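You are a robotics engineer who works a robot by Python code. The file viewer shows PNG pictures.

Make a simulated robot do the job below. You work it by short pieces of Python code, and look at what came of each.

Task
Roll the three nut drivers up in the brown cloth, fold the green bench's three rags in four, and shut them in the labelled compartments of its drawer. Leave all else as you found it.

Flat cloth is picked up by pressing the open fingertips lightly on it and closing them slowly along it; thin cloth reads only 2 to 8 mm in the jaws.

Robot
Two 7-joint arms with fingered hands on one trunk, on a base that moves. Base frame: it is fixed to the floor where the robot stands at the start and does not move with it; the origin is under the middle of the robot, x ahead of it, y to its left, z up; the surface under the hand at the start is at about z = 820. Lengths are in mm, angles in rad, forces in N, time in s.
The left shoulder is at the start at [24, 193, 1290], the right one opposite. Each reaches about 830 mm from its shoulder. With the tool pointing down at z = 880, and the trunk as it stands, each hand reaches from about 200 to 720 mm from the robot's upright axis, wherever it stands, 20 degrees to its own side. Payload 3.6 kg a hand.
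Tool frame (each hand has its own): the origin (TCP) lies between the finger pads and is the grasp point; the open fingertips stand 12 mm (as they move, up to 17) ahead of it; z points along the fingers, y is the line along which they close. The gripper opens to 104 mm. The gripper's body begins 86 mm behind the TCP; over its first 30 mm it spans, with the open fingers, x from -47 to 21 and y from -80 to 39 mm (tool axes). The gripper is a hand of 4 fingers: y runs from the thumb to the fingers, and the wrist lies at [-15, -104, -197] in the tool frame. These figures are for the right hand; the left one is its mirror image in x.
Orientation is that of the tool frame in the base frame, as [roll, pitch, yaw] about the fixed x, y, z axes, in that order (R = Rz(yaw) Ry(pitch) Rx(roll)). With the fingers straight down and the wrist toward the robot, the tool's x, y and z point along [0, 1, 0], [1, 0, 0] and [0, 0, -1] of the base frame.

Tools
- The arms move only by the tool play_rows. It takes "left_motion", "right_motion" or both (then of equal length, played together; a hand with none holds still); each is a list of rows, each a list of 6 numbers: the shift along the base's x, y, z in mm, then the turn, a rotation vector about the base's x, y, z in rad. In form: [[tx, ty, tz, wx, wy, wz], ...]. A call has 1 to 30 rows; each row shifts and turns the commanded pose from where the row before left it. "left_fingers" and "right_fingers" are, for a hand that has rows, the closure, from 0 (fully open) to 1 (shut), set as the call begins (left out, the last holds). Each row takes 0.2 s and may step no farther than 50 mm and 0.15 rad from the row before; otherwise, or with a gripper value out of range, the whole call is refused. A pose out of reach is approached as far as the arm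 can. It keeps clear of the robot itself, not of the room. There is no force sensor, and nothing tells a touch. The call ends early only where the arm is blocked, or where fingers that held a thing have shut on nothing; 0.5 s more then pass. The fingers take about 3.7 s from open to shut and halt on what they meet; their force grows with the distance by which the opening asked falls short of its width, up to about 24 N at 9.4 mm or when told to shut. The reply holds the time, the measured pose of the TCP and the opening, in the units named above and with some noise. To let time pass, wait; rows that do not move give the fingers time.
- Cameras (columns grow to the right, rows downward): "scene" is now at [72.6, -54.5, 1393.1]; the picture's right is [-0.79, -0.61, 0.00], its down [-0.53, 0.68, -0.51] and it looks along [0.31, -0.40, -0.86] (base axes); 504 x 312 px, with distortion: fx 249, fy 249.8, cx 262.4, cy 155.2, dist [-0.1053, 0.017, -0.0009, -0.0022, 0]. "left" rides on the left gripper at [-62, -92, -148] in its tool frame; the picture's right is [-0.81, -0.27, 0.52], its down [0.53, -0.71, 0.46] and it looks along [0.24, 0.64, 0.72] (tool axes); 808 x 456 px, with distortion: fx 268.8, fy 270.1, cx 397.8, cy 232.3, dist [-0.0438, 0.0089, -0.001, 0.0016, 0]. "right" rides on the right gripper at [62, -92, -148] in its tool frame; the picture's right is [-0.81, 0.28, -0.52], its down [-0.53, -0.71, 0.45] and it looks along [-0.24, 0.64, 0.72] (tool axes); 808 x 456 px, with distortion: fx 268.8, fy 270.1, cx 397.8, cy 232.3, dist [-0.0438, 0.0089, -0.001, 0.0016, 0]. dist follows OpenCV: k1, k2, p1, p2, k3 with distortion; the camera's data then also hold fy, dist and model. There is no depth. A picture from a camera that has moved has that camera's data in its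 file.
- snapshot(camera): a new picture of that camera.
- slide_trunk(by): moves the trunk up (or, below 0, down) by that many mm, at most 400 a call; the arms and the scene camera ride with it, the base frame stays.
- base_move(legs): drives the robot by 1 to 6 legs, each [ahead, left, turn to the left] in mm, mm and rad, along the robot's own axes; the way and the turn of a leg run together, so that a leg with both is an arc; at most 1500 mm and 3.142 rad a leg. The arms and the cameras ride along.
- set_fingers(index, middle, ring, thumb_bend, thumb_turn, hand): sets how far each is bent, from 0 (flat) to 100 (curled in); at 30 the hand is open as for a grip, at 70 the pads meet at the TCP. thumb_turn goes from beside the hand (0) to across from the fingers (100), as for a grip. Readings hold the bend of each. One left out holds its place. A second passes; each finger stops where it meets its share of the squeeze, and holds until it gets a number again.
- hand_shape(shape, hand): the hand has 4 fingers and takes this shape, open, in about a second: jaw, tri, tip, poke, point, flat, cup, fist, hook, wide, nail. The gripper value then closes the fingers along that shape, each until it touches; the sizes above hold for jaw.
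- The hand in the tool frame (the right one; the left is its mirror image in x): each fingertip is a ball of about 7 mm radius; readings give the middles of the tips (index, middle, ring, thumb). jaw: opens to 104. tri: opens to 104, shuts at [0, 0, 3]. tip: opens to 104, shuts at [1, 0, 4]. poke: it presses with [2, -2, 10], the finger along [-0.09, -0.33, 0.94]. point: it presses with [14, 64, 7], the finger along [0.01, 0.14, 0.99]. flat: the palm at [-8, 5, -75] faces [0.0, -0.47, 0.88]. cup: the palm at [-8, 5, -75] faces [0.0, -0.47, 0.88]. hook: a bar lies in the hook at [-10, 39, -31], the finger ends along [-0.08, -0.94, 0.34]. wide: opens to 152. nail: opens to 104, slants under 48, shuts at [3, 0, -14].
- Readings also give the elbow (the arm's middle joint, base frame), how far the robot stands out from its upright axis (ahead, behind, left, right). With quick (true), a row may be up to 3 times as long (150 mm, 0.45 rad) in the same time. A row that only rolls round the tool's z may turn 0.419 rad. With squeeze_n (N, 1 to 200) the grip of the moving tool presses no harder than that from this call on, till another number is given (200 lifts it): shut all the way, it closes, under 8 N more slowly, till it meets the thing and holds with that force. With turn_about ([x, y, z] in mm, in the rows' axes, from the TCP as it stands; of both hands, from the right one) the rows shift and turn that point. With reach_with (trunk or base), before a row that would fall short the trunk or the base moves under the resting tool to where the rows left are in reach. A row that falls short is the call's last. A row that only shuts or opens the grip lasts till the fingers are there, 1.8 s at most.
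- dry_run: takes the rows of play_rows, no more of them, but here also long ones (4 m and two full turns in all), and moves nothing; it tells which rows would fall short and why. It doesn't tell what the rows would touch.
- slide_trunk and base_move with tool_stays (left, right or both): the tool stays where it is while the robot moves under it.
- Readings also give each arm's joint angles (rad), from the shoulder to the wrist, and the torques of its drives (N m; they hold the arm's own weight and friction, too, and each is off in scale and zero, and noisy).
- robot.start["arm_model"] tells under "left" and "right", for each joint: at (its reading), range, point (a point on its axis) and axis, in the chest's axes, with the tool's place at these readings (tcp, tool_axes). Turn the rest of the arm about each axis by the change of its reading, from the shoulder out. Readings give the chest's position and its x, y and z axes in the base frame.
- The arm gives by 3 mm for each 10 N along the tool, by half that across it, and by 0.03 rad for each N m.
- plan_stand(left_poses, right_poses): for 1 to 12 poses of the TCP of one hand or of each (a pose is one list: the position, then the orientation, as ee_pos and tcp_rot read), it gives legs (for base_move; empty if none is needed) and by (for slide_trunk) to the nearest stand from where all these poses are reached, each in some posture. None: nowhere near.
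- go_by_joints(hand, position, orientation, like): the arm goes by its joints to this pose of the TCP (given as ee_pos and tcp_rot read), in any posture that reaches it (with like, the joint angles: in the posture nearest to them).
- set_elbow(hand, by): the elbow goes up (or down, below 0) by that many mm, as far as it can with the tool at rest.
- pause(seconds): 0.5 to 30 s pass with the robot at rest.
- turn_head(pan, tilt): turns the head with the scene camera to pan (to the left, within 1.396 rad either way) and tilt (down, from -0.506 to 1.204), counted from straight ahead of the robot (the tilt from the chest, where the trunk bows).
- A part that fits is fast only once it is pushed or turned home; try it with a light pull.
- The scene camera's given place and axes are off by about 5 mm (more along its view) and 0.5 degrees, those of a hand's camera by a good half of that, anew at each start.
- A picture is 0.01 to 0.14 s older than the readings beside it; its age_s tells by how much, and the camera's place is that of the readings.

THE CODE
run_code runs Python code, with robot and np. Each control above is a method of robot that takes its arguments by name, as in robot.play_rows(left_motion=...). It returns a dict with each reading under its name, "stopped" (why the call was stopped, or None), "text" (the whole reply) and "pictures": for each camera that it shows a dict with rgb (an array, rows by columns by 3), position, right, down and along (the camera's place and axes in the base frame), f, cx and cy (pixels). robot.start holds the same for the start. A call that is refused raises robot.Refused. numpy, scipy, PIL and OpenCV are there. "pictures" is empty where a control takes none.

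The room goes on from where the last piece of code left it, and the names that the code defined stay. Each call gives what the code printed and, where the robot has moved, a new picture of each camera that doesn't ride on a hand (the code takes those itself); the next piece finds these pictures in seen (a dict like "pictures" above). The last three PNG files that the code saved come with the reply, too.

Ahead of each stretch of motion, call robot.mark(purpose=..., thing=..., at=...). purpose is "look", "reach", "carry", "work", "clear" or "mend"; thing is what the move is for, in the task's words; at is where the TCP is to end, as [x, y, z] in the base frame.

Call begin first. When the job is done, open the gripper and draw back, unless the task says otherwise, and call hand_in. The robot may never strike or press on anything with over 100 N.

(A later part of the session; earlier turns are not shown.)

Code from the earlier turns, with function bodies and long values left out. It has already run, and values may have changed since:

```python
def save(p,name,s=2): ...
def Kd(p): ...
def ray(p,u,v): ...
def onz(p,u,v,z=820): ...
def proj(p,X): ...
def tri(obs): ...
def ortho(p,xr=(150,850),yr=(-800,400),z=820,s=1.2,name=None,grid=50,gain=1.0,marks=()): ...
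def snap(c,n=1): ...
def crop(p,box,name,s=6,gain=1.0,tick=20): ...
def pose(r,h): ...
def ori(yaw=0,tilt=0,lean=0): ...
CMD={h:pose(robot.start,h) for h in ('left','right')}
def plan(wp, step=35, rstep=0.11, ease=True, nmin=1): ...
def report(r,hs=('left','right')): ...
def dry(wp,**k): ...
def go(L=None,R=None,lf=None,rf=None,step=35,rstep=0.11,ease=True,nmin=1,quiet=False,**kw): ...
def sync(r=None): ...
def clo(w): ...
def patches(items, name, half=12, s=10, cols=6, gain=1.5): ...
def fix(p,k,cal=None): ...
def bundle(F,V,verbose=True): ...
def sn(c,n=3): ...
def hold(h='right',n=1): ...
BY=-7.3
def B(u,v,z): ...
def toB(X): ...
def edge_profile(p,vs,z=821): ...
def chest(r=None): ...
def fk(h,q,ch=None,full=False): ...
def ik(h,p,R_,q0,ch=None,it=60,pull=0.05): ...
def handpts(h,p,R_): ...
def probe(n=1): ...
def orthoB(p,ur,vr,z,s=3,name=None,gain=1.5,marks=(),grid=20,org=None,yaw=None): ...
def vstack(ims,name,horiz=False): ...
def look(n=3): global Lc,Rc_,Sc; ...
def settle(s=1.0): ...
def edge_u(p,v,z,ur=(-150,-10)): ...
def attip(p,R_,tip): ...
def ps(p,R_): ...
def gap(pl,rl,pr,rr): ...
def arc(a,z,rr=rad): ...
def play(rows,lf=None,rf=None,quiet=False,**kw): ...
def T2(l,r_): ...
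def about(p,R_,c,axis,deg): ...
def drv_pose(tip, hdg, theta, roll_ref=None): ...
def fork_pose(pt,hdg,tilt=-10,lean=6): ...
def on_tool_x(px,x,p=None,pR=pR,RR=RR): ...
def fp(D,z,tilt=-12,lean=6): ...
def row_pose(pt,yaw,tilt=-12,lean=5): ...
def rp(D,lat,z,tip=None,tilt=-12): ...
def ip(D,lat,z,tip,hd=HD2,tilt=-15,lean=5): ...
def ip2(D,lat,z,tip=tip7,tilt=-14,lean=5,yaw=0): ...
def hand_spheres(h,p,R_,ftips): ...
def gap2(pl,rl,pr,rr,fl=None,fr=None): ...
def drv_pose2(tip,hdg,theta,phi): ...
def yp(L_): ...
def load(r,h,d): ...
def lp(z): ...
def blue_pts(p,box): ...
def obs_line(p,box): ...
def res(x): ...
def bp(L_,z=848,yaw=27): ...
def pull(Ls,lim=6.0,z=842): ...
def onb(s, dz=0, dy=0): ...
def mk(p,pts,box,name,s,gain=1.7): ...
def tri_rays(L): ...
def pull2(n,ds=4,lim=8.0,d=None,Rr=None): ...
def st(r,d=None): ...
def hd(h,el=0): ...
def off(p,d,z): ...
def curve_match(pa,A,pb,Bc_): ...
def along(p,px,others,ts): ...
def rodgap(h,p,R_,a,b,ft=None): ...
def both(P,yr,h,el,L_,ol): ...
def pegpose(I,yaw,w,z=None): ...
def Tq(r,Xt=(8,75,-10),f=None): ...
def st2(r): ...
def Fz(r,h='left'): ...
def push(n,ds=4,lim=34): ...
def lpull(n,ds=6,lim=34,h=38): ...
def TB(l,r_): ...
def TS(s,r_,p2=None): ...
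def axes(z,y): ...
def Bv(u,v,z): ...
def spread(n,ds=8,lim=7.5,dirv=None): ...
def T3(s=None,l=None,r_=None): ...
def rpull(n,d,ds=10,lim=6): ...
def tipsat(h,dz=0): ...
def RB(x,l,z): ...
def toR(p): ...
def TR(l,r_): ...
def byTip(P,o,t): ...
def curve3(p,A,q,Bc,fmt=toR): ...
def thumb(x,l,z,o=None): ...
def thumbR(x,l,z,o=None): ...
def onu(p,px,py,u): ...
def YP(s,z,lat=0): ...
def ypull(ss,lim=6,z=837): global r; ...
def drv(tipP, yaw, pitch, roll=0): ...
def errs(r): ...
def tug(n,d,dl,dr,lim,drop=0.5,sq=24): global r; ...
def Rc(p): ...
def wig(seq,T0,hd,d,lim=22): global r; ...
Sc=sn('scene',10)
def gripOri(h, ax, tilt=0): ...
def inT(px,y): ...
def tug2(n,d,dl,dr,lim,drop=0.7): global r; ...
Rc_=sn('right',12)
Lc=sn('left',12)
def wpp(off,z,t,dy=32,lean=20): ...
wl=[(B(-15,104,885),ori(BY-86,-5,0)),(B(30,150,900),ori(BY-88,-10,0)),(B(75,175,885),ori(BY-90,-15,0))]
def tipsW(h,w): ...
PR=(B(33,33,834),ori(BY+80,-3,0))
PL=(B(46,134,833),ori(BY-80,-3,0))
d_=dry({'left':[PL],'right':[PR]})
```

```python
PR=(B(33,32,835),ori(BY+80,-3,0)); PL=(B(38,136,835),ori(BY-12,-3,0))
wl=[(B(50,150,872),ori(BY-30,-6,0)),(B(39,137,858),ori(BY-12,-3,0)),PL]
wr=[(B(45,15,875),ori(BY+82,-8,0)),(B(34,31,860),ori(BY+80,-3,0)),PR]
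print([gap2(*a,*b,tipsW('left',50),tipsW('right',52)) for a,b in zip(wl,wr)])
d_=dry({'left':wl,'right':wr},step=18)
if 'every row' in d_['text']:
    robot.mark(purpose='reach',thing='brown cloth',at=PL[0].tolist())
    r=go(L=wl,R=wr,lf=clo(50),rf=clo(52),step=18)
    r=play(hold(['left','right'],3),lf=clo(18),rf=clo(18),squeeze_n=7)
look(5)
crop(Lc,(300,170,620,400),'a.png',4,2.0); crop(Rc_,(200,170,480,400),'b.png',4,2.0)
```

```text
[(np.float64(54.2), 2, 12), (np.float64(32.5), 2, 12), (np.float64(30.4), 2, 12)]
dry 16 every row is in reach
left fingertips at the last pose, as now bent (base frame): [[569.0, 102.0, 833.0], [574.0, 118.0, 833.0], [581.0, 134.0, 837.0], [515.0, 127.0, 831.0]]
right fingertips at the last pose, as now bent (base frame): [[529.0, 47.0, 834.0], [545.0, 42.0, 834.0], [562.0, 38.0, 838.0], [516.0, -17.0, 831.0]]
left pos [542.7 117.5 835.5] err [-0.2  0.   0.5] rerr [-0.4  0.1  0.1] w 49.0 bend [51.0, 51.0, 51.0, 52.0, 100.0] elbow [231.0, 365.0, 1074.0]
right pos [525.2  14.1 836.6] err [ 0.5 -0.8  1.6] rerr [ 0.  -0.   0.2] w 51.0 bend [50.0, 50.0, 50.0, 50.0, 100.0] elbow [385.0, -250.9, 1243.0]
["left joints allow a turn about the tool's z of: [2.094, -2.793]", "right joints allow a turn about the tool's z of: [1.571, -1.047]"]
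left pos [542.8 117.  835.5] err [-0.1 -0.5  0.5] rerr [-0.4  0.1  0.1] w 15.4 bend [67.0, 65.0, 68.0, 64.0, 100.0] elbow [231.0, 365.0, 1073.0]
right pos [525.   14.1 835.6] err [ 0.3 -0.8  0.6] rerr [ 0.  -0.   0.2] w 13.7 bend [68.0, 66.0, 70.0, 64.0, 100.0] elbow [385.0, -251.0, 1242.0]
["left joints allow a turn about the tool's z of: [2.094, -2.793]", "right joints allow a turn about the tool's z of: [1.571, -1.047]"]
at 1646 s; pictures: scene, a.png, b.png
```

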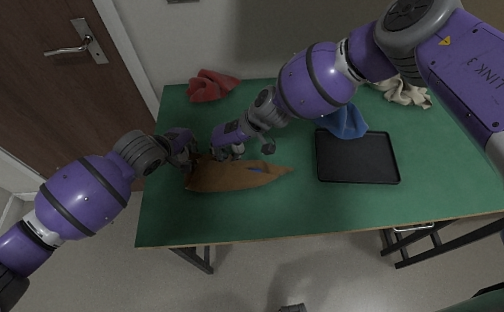

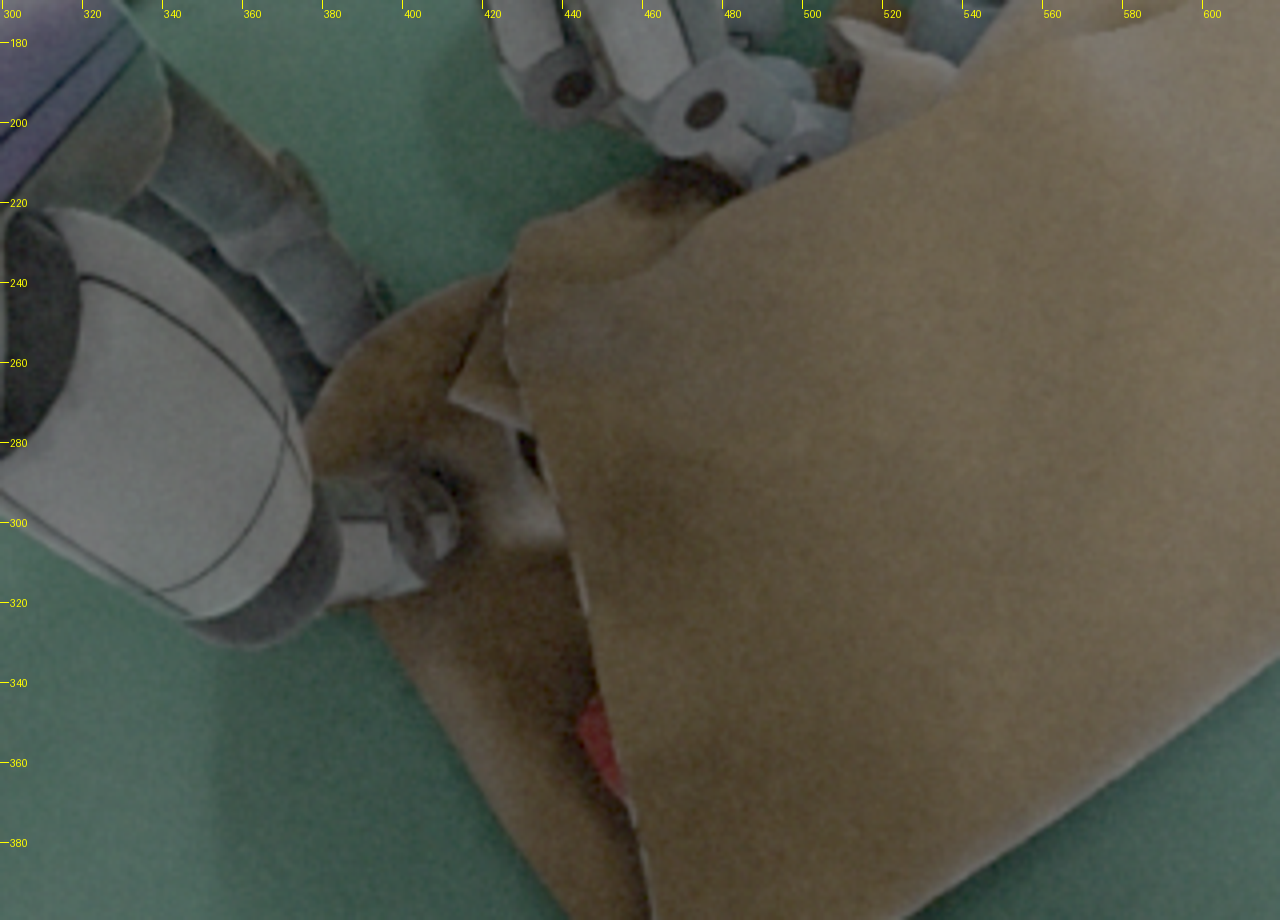

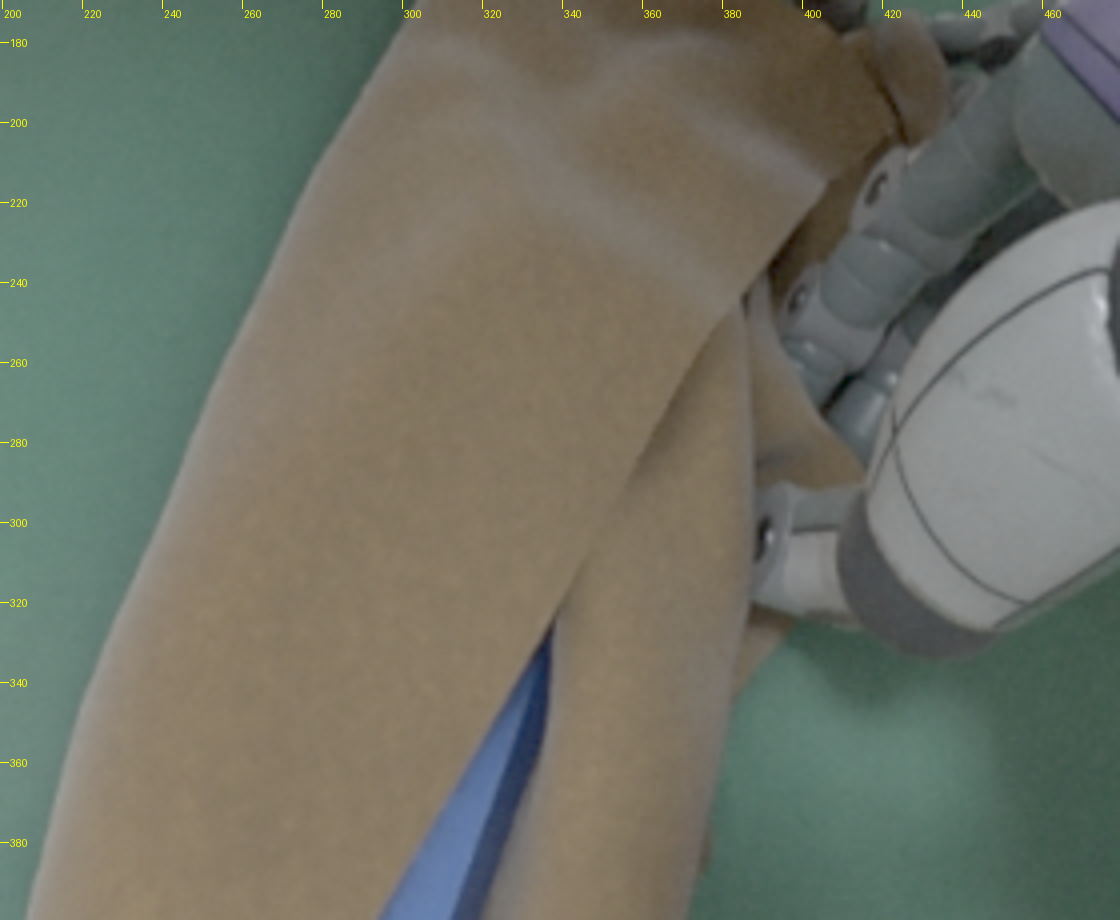

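```python
r=play(hold(['left','right'],3),lf=1.0,rf=1.0,squeeze_n=18)
wl=[(B(32,136,868),ori(BY-12,-3,0)),(B(3,136,893),ori(BY-12,-3,-4)),(B(-25,135,890),ori(BY-12,-3,-6))]
wr=[(B(30,29,868),ori(BY+80,-5,0)),(B(3,24,893),ori(BY+80,-8,0)),(B(-25,20,890),ori(BY+80,-10,0))]
print([gap2(*a,*b) for a,b in zip(wl,wr)])
d_=dry({'left':wl,'right':wr},step=12)
if 'every row' in d_['text']:
    robot.mark(purpose='work',thing='brown cloth',at=wr[-1][0].tolist())
    r=go(L=wl,R=wr,step=12)
look(5)
crop(Lc,(300,130,700,430),'a.png',3,2.0); crop(Rc_,(200,150,520,456),'b.png',3,2.0); orthoB(Sc,(-120,120),(-200,220),835,3,'c.png',1.8)
```

```text
left pos [542.4 116.9 835.8] err [-0.5 -0.6  0.8] rerr [-0.4  0.1  0.1] w 6.2 bend [69.0, 70.0, 71.0, 68.0, 100.0] elbow [231.0, 365.0, 1073.0]
right pos [524.9  14.2 836. ] err [ 0.2 -0.7  1. ] rerr [ 0.1 -0.   0.2] w 4.2 bend [70.0, 70.0, 71.0, 68.0, 100.0] elbow [385.0, -251.0, 1242.0]
["left joints allow a turn about the tool's z of: [2.094, -2.793]", "right joints allow a turn about the tool's z of: [1.571, -1.047]"]
[(np.float64(48.4), 15, 9), (np.float64(63.7), 15, 9), (np.float64(70.3), 2, 2)]
dry 10 every row is in reach
left fingertips at the last pose, as now bent (base frame): [[487.0, 115.0, 887.0], [492.0, 132.0, 888.0], [495.0, 149.0, 888.0], [475.0, 126.0, 889.0]]
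right fingertips at the last pose, as now bent (base frame): [[463.0, 19.0, 888.0], [479.0, 14.0, 888.0], [494.0, 5.0, 891.0], [464.0, 5.0, 889.0]]
left pos [480.4 124.3 890.5] err [ 0.1 -0.2  0.5] rerr [-0.2  0.1 -0. ] w 5.9 bend [69.0, 70.0, 71.0, 68.0, 100.0] elbow [196.0, 416.0, 1100.0]
right pos [466.3  10.4 890.9] err [ 0.7 -0.   0.9] rerr [-0.1  0.1 -0.1] w 0.6 bend [70.0, 70.0, 72.0, 69.0, 100.0] elbow [366.0, -321.0, 1267.0]
["left joints allow a turn about the tool's z of: [3.665, -1.396]", "right joints allow a turn about the tool's z of: [2.967, -5.061]"]
at 1650 s; pictures: scene, a.png, b.png, c.png
```

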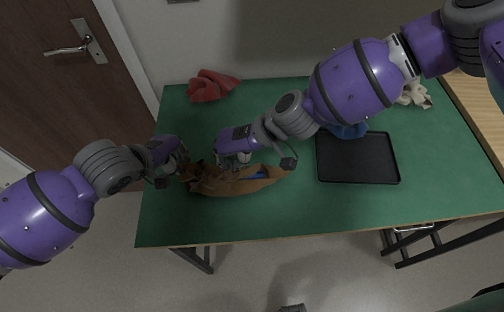

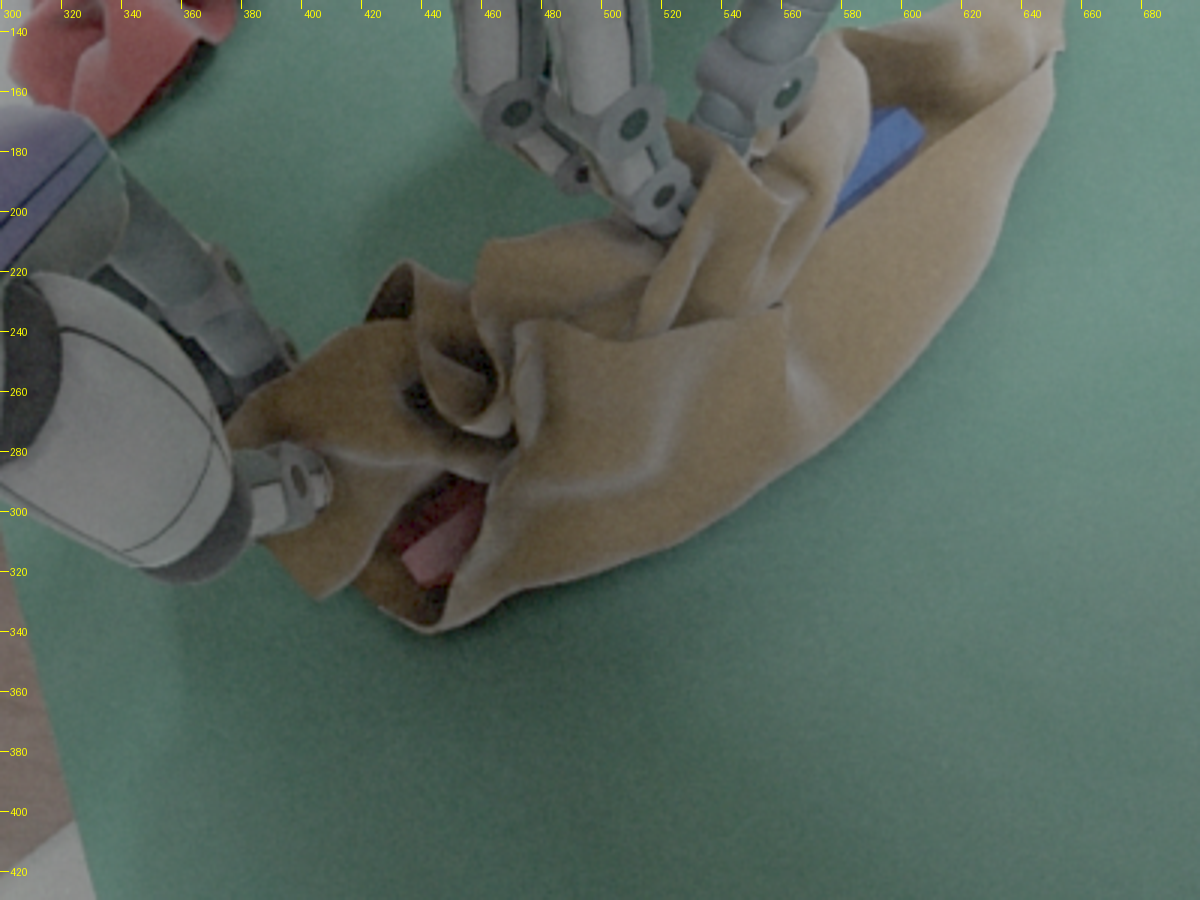

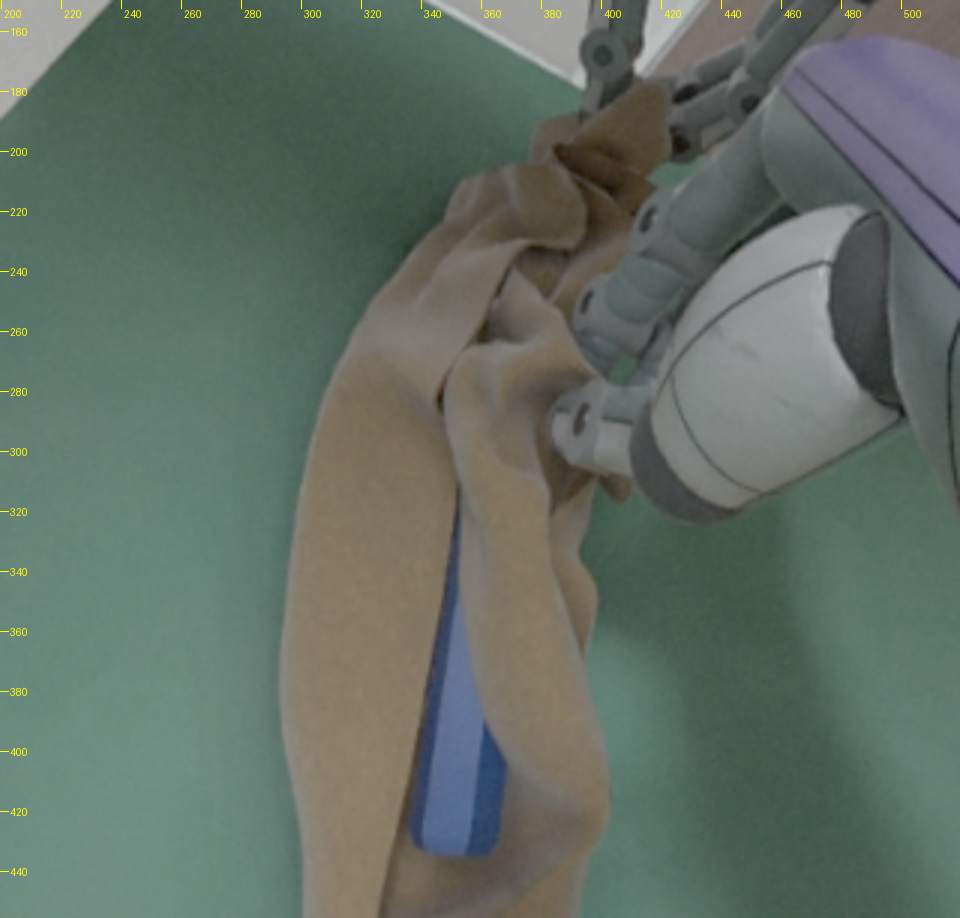

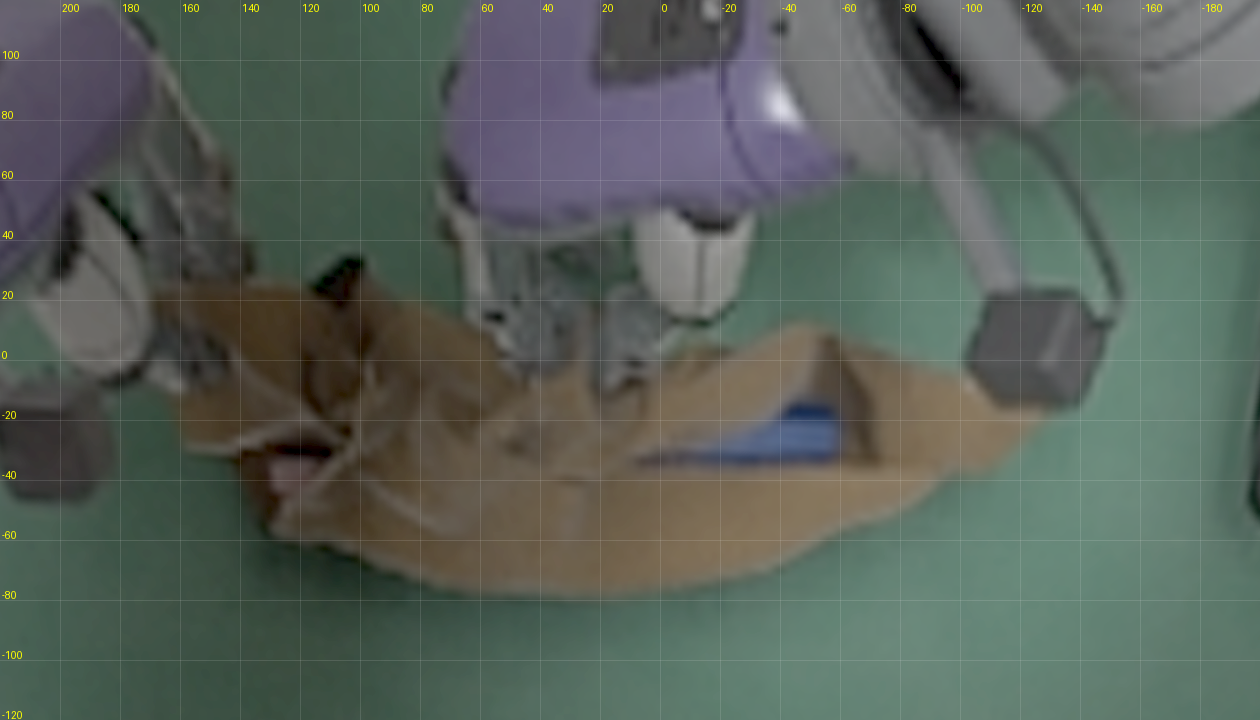

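```python
wl=[(B(-52,130,882),ori(BY-12,-3,-6)),(B(-74,124,864),ori(BY-12,-3,-6))]
wr=[(B(-55,8,882),ori(BY+80,-10,0)),(B(-80,-4,864),ori(BY+80,-10,0))]
print([gap2(*a,*b) for a,b in zip(wl,wr)])
d_=dry({'left':wl,'right':wr},step=10)
if 'every row' in d_['text']:
    robot.mark(purpose='work',thing='brown cloth',at=wr[-1][0].tolist())
    r=go(L=wl,R=wr,step=10)
look(5)
crop(Lc,(280,100,680,400),'a.png',3,2.0); crop(Rc_,(250,150,570,456),'b.png',3,2.0); orthoB(Sc,(-140,100),(-200,220),835,3,'c.png',1.8)
```

```text
[(np.float64(79.9), 15, 9), (np.float64(86.1), 15, 9)]
dry 8 every row is in reach
left fingertips at the last pose, as now bent (base frame): [[437.0, 111.0, 862.0], [442.0, 127.0, 862.0], [445.0, 144.0, 862.0], [425.0, 121.0, 863.0]]
right fingertips at the last pose, as now bent (base frame): [[404.0, 3.0, 862.0], [421.0, -4.0, 862.0], [435.0, -15.0, 865.0], [405.0, -11.0, 862.0]]
left pos [430.  119.2 864. ] err [-0.3 -0.6  0. ] rerr [-0.3  0.1 -0. ] w 5.9 bend [69.0, 70.0, 71.0, 68.0, 100.0] elbow [163.0, 422.0, 1090.0]
right pos [408.8  -7.3 865. ] err [ 0.8 -0.9  1. ] rerr [-0.2  0.2 -0.1] w 0.6 bend [70.0, 70.0, 72.0, 69.0, 100.0] elbow [346.0, -352.0, 1238.0]
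["left joints allow a turn about the tool's z of: [4.014, -1.571]", "right joints allow a turn about the tool's z of: [2.793, -4.887]"]
at 1652 s; pictures: scene, a.png, b.png, c.png
```

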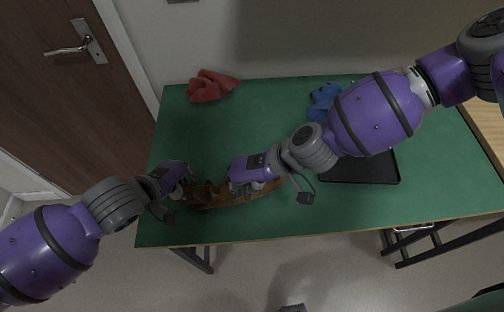

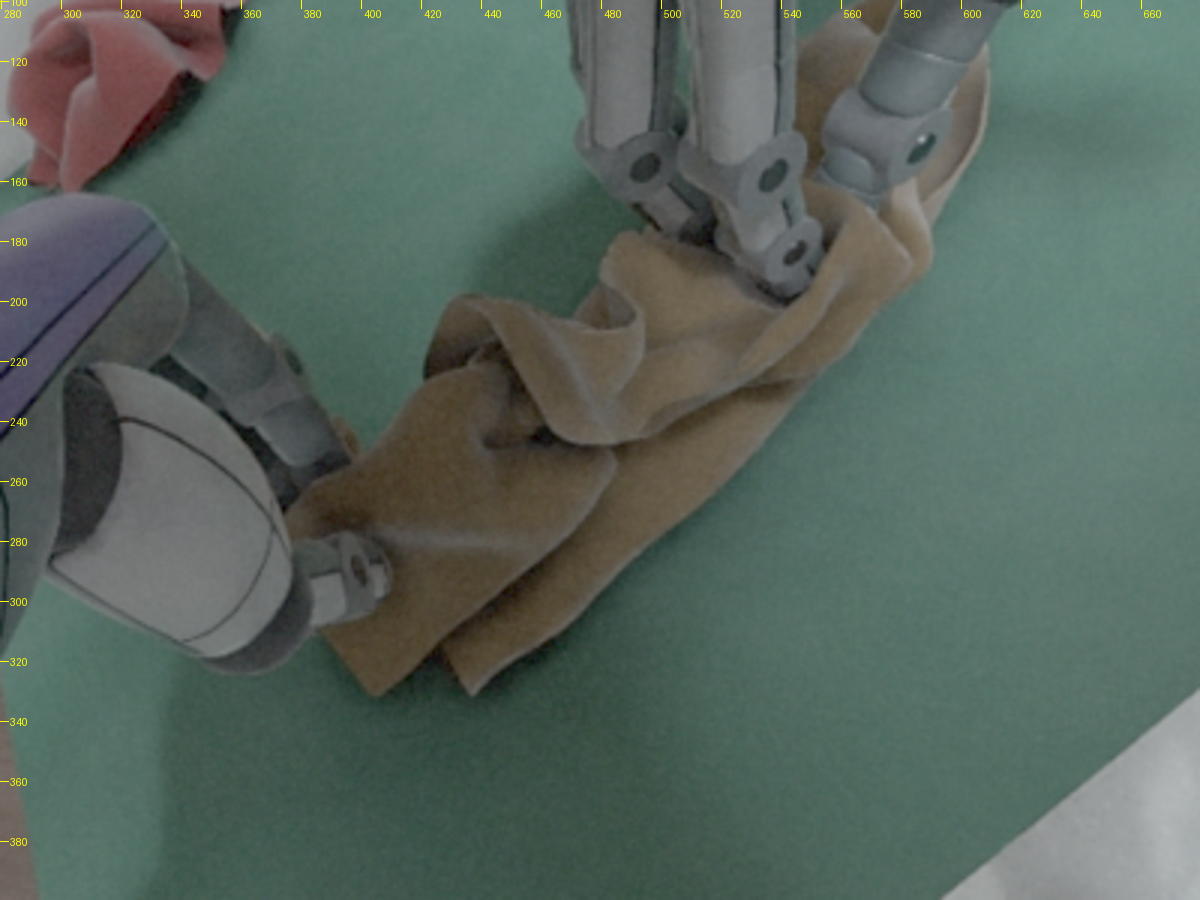

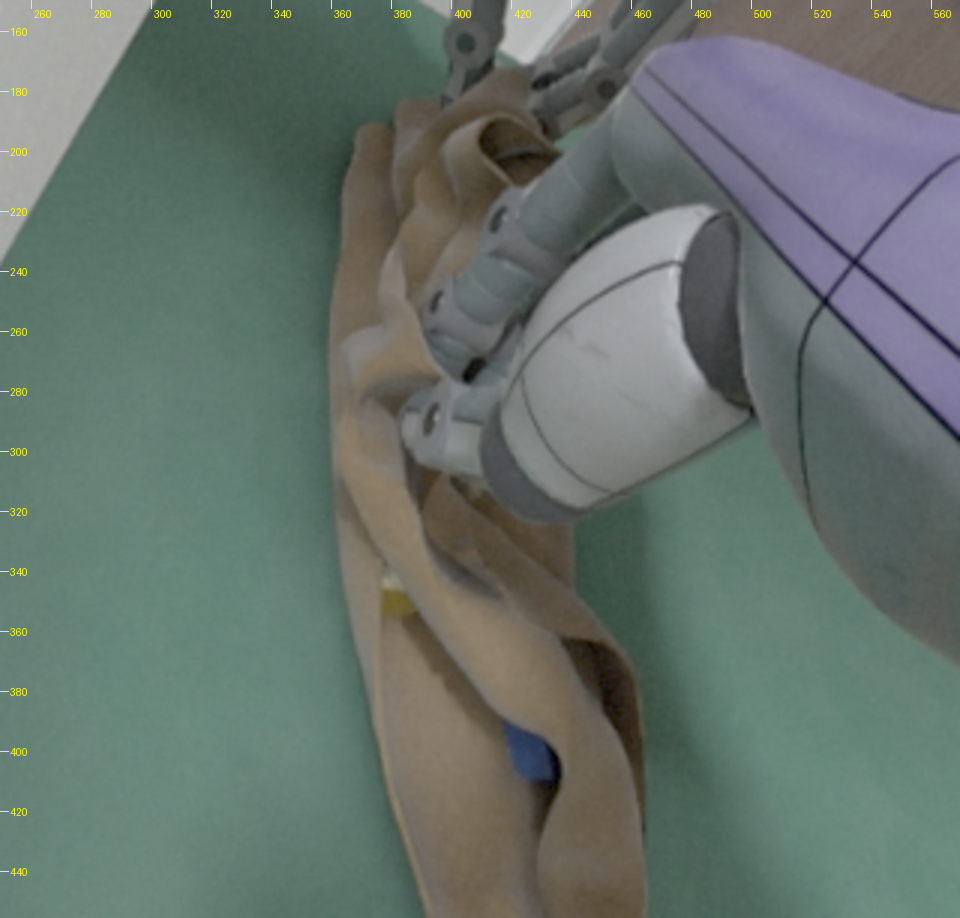

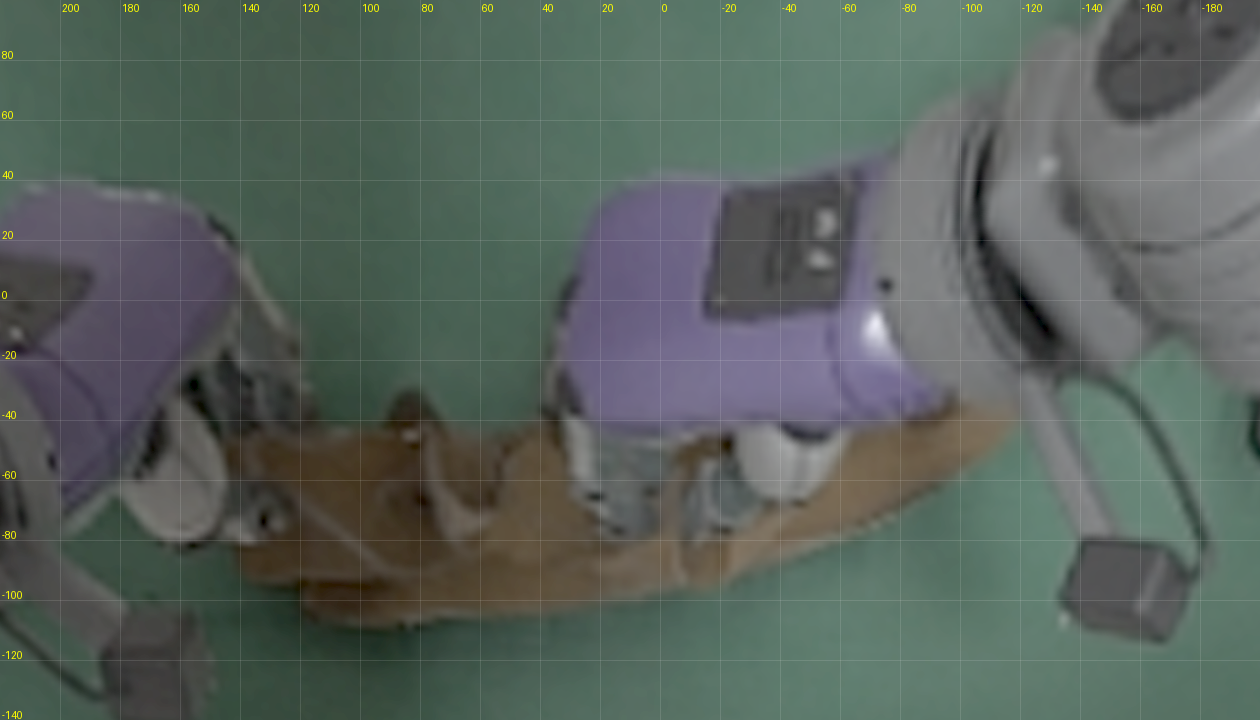

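```python
robot.mark(purpose='clear',thing='brown cloth',at=B(-80,-10,900).tolist())
r=play(hold(['left','right'],2),lf=clo(26),rf=clo(24),quiet=True)
wl=[(B(-74,128,895),ori(BY-12,-3,-6)),(B(-85,185,905),ori(BY-35,-8,-6))]
wr=[(B(-80,-8,895),ori(BY+80,-10,0)),(B(-70,-105,905),ori(BY+50,-10,4))]
d_=dry({'left':wl,'right':wr},step=22)
if 'every row' in d_['text']:
    r=go(L=wl,R=wr,lf=clo(40),rf=clo(40),step=22)
look(6)
crop(Lc,(340,110,640,380),'a.png',4,2.0); crop(Rc_,(200,120,500,400),'b.png',4,2.0); orthoB(Sc,(-160,60),(-180,200),835,3.5,'c.png',1.8)
```

```text
dry 8 every row is in reach
left fingertips at the last pose, as now bent (base frame): [[438.0, 163.0, 905.0], [450.0, 176.0, 903.0], [462.0, 188.0, 905.0], [412.0, 195.0, 899.0]]
right fingertips at the last pose, as now bent (base frame): [[416.0, -90.0, 906.0], [427.0, -103.0, 905.0], [439.0, -114.0, 908.0], [392.0, -121.0, 900.0]]
left pos [427.7 181.2 905. ] err [ 0.6 -0.5  0. ] rerr [-0.1 -0.   0.1] w 38.9 bend [54.0, 55.0, 54.0, 55.0, 100.0] elbow [157.0, 479.0, 1187.0]
right pos [ 406.1 -108.6  906. ] err [ 1.  -0.7  1. ] rerr [ 0.2 -0.1 -0.1] w 39.8 bend [55.0, 55.0, 55.0, 55.0, 100.0] elbow [255.0, -450.0, 1246.0]
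["left joints allow a turn about the tool's z of: [0.0, 0.0]", "right joints allow a turn about the tool's z of: [2.269, -5.236]"]
at 1655 s; pictures: scene, a.png, b.png, c.png
```

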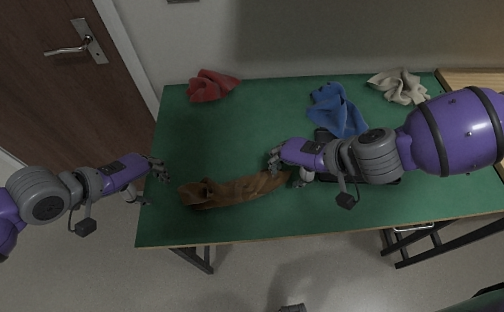

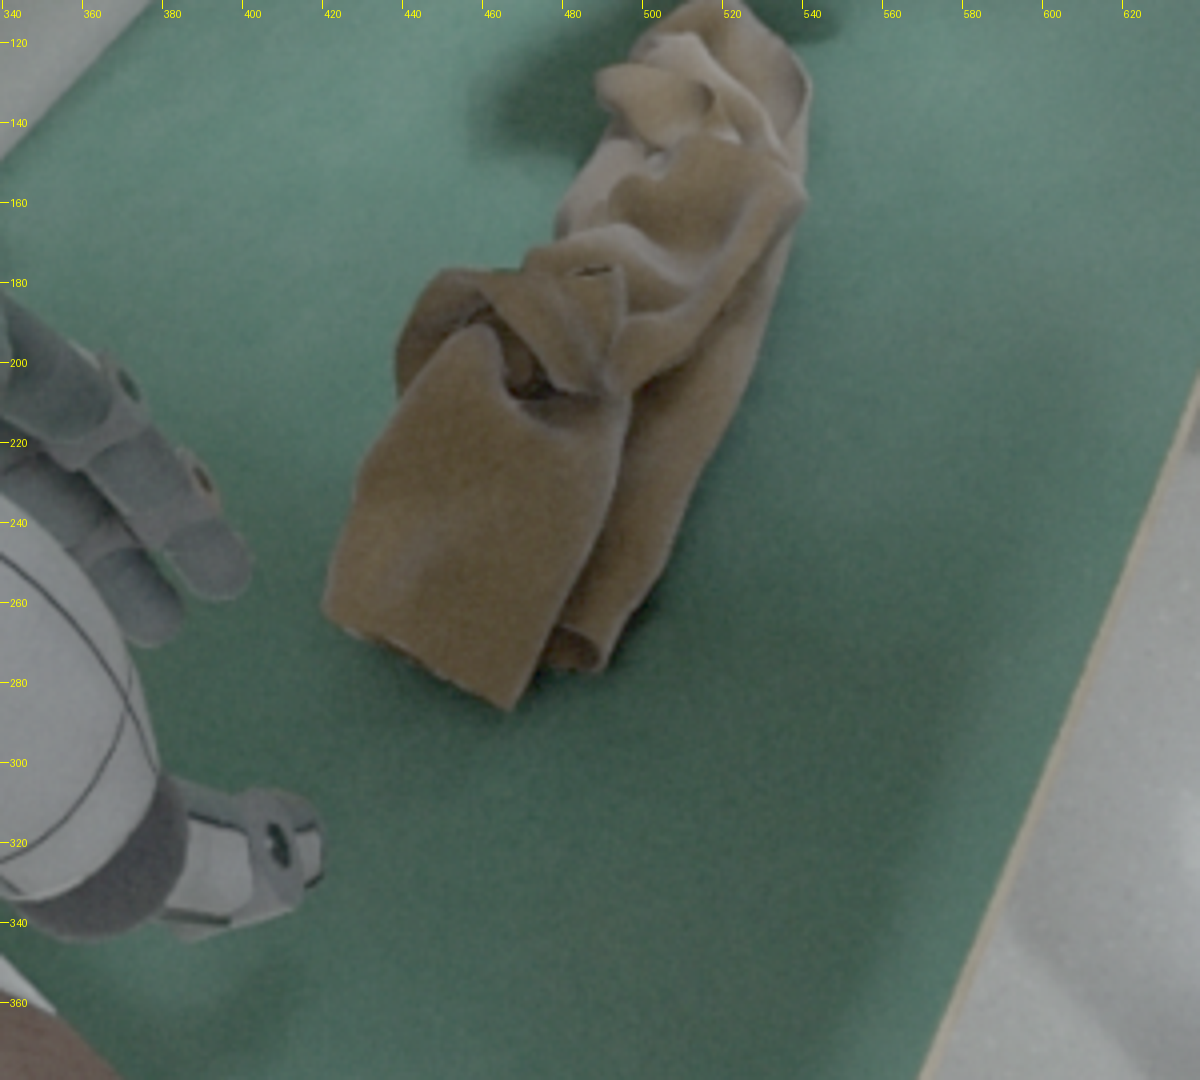

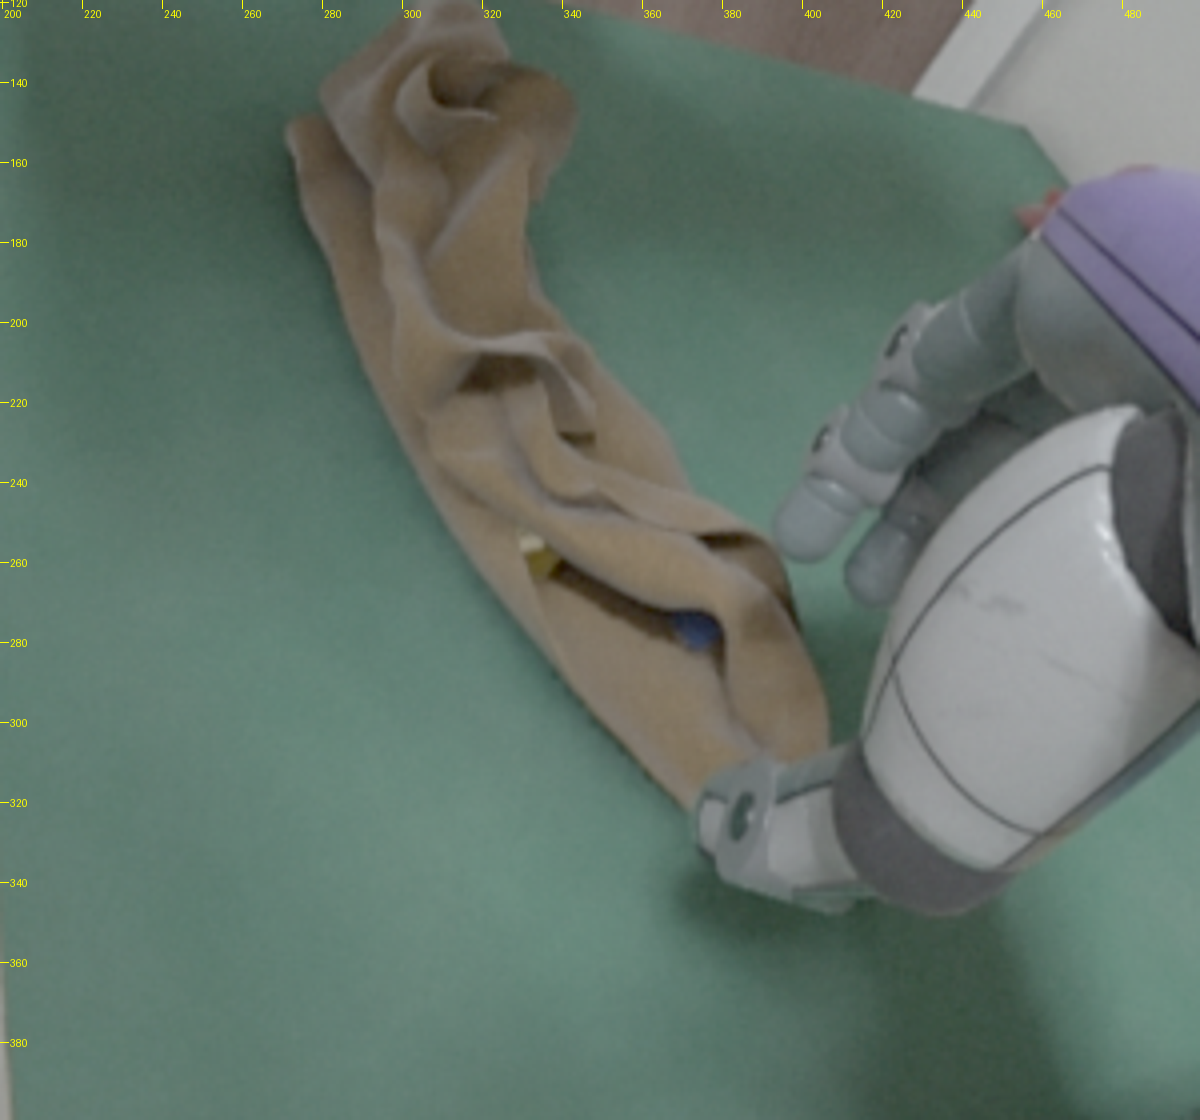

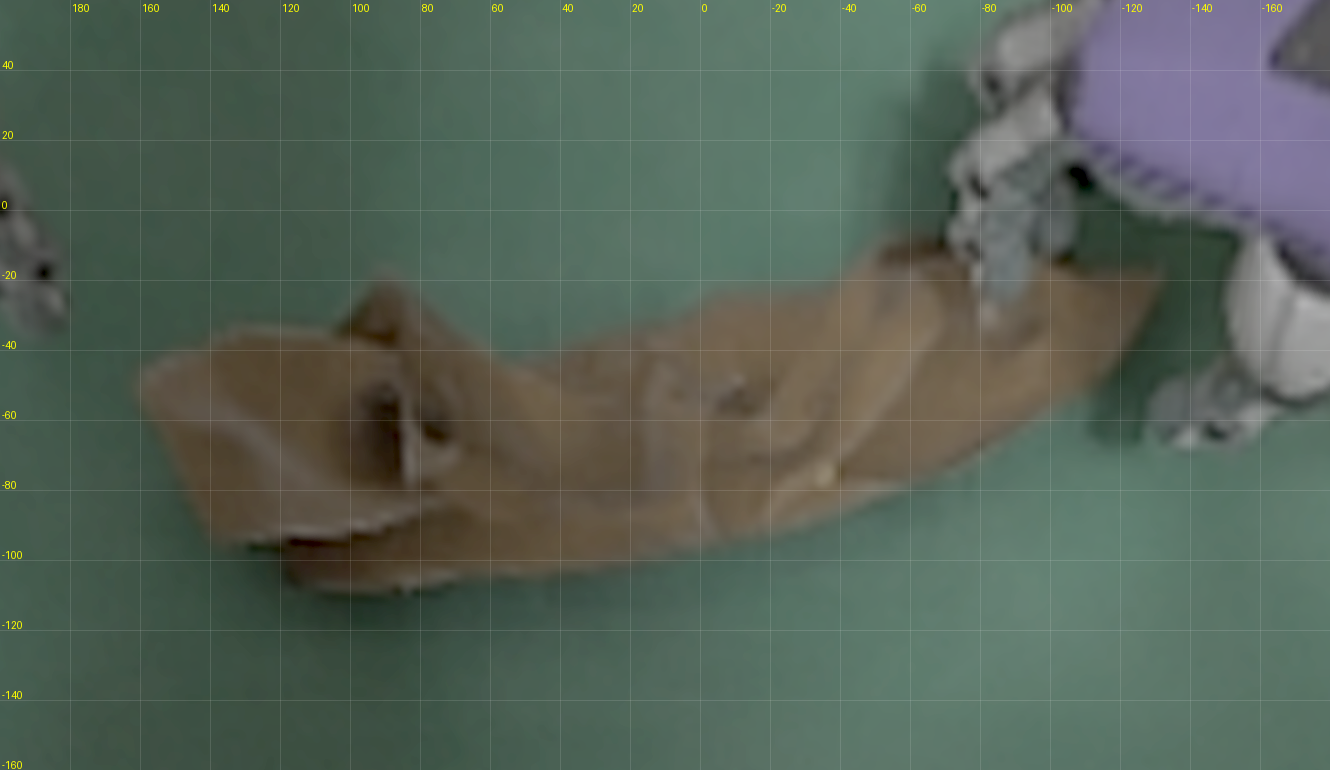

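```python
look(10)
crop(Rc_,(290,185,420,325),'a.png',8,2.1,10); crop(Lc,(465,95,560,185),'b.png',11,2.1,10); crop(Sc,(225,160,300,210),'c.png',16,1.9,5)
print('yellow butt',T3(tuple(proj(Sc,B(-75,-36,835))),None,(333,256)), toB(onz(Rc_,334,259,834)).round())
print('blue butt',toB(onz(Rc_,373,276,832)).round())
print('loop',T3(tuple(proj(Sc,B(-10,-56,835))),(489,128),(390,255)), T3(None,(489,128),(390,255)))
```

```text
yellow butt (array([-73., -36., 834.]), array([1.6, 1.6]), 233) [-71. -39. 834.]
blue butt [-34. -62. 832.]
loop (array([-20., -54., 854.]), array([2.1, 1.8, 1.4]), 252) (array([-20., -52., 854.]), array([1., 1.]), 251)
at 1655 s; pictures: a.png, b.png, c.png
```

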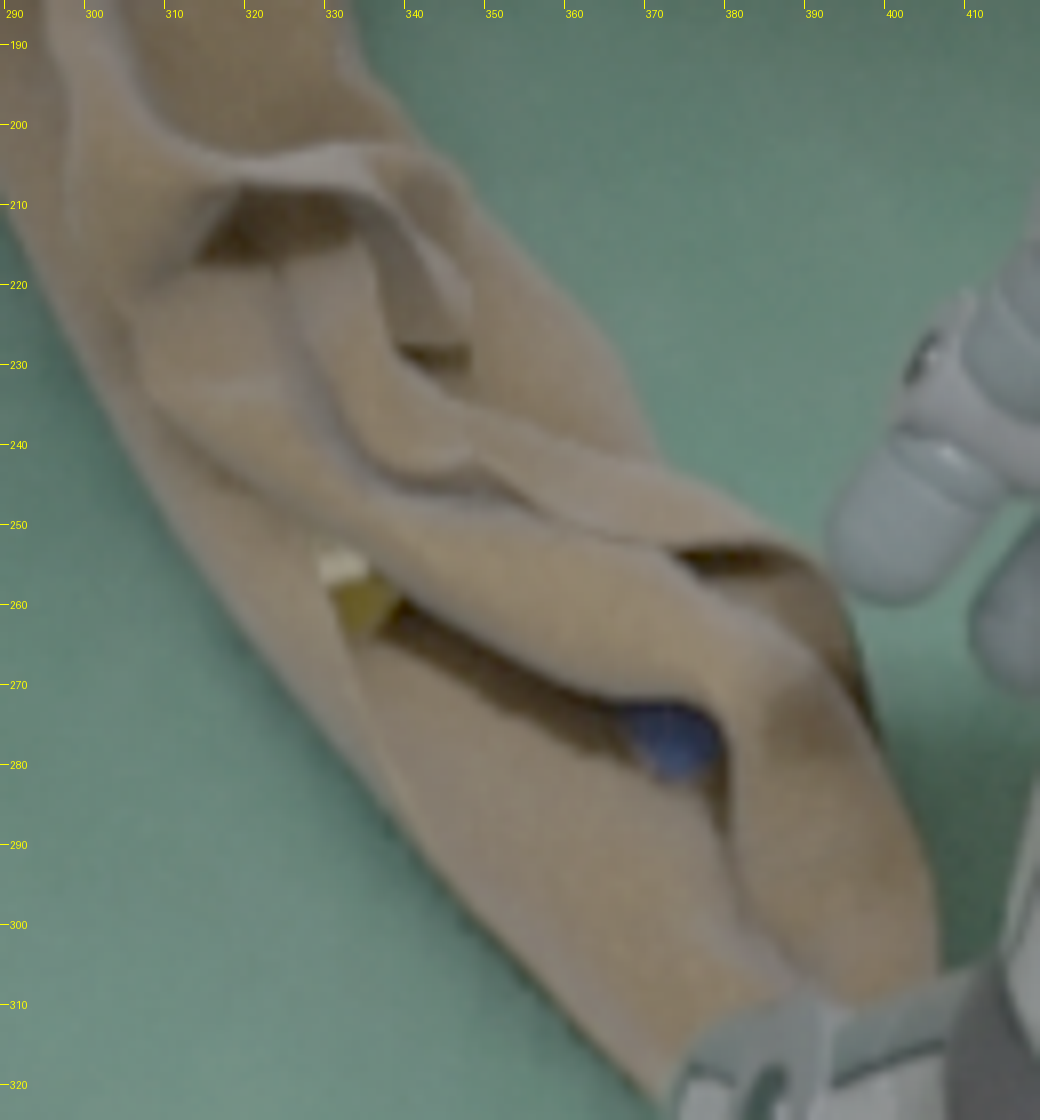

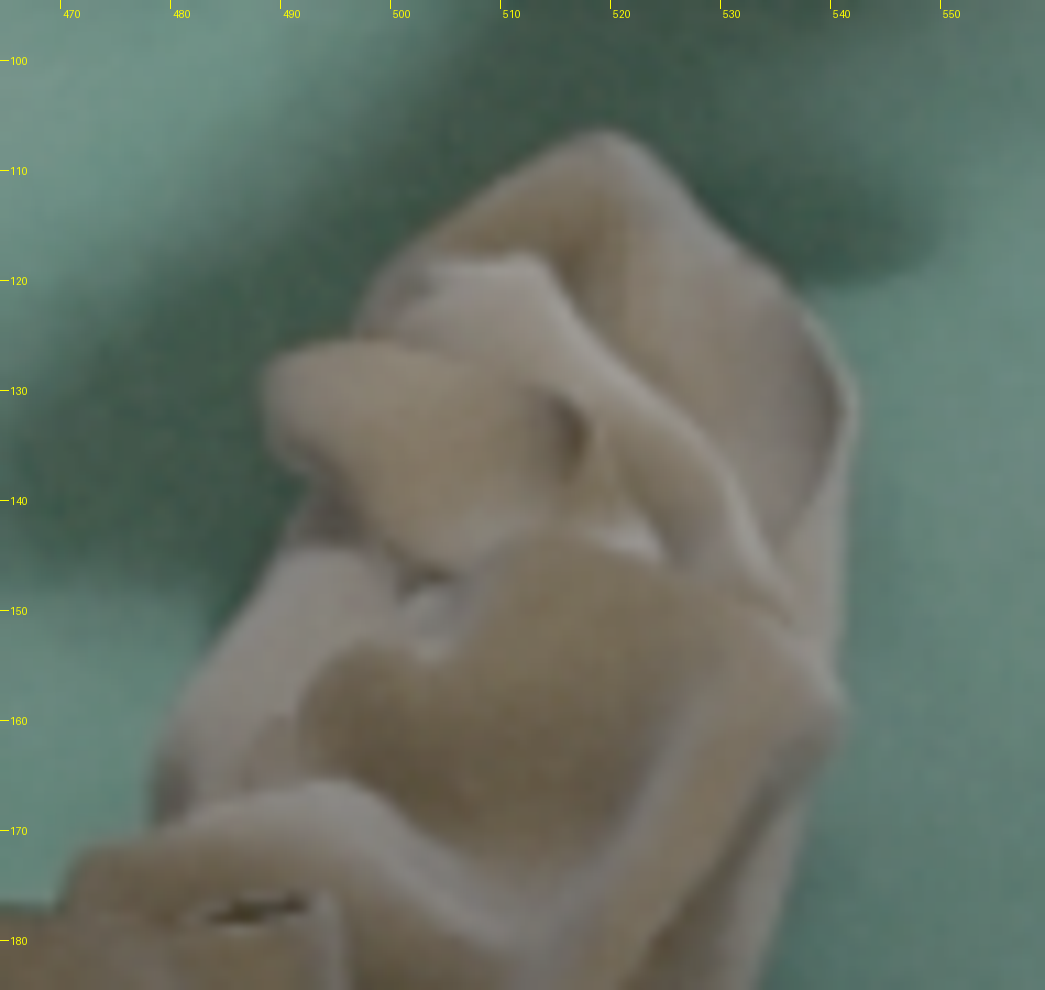

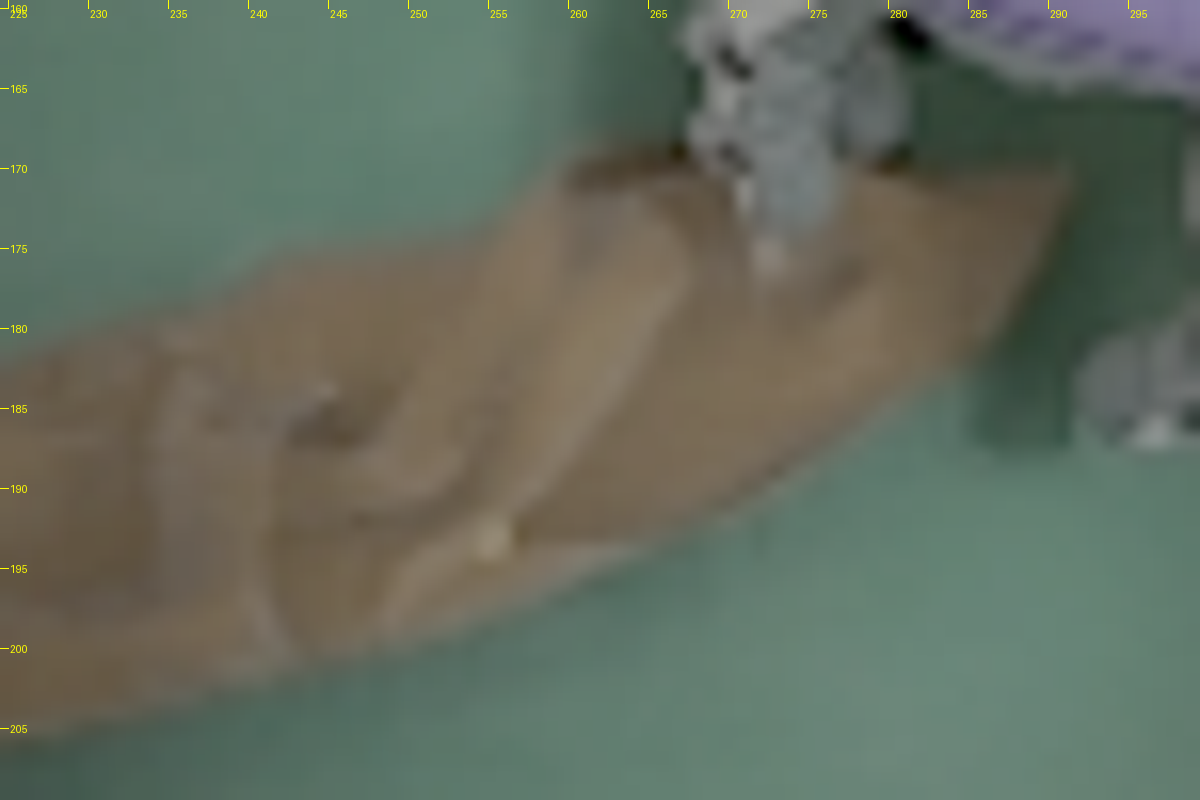

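```python
PR=(B(-36,-41,856.5),ori(BY+28,-2,0))
wr=[(B(-42,-55,885),ori(BY+32,-4,0)),PR]
d_=dry({'right':wr},step=16)
if 'every row' in d_['text']:
    robot.mark(purpose='reach',thing='brown cloth',at=PR[0].tolist())
    r=go(R=wr,rf=clo(42),step=16)
    r=play(hold('right',3),rf=clo(16),squeeze_n=7)
look(6)
crop(Lc,(440,60,600,200),'a.png',7,2.1,10); crop(Rc_,(290,190,490,370),'b.png',6,2.1,10)
```

```text
dry 7 every row is in reach
right fingertips at the last pose, as now bent (base frame): [[471.0, -34.0, 855.0], [477.0, -49.0, 855.0], [483.0, -64.0, 859.0], [421.0, -59.0, 854.0]]
right pos [447.  -48.6 857.6] err [0.  0.1 1.1] rerr [ 0.2 -0.2 -0.1] w 42.0 bend [54.0, 54.0, 54.0, 54.0, 100.0] elbow [332.0, -353.0, 1194.0]
["right joints allow a turn about the tool's z of: [1.92, -6.109]"]
right pos [447.1 -48.8 857.7] err [ 0.1 -0.1  1.2] rerr [ 0.3 -0.2 -0.1] w 15.4 bend [68.0, 66.0, 67.0, 65.0, 100.0] elbow [332.0, -354.0, 1194.0]
["right joints allow a turn about the tool's z of: [1.92, -6.109]"]
at 1659 s; pictures: scene, a.png, b.png
```

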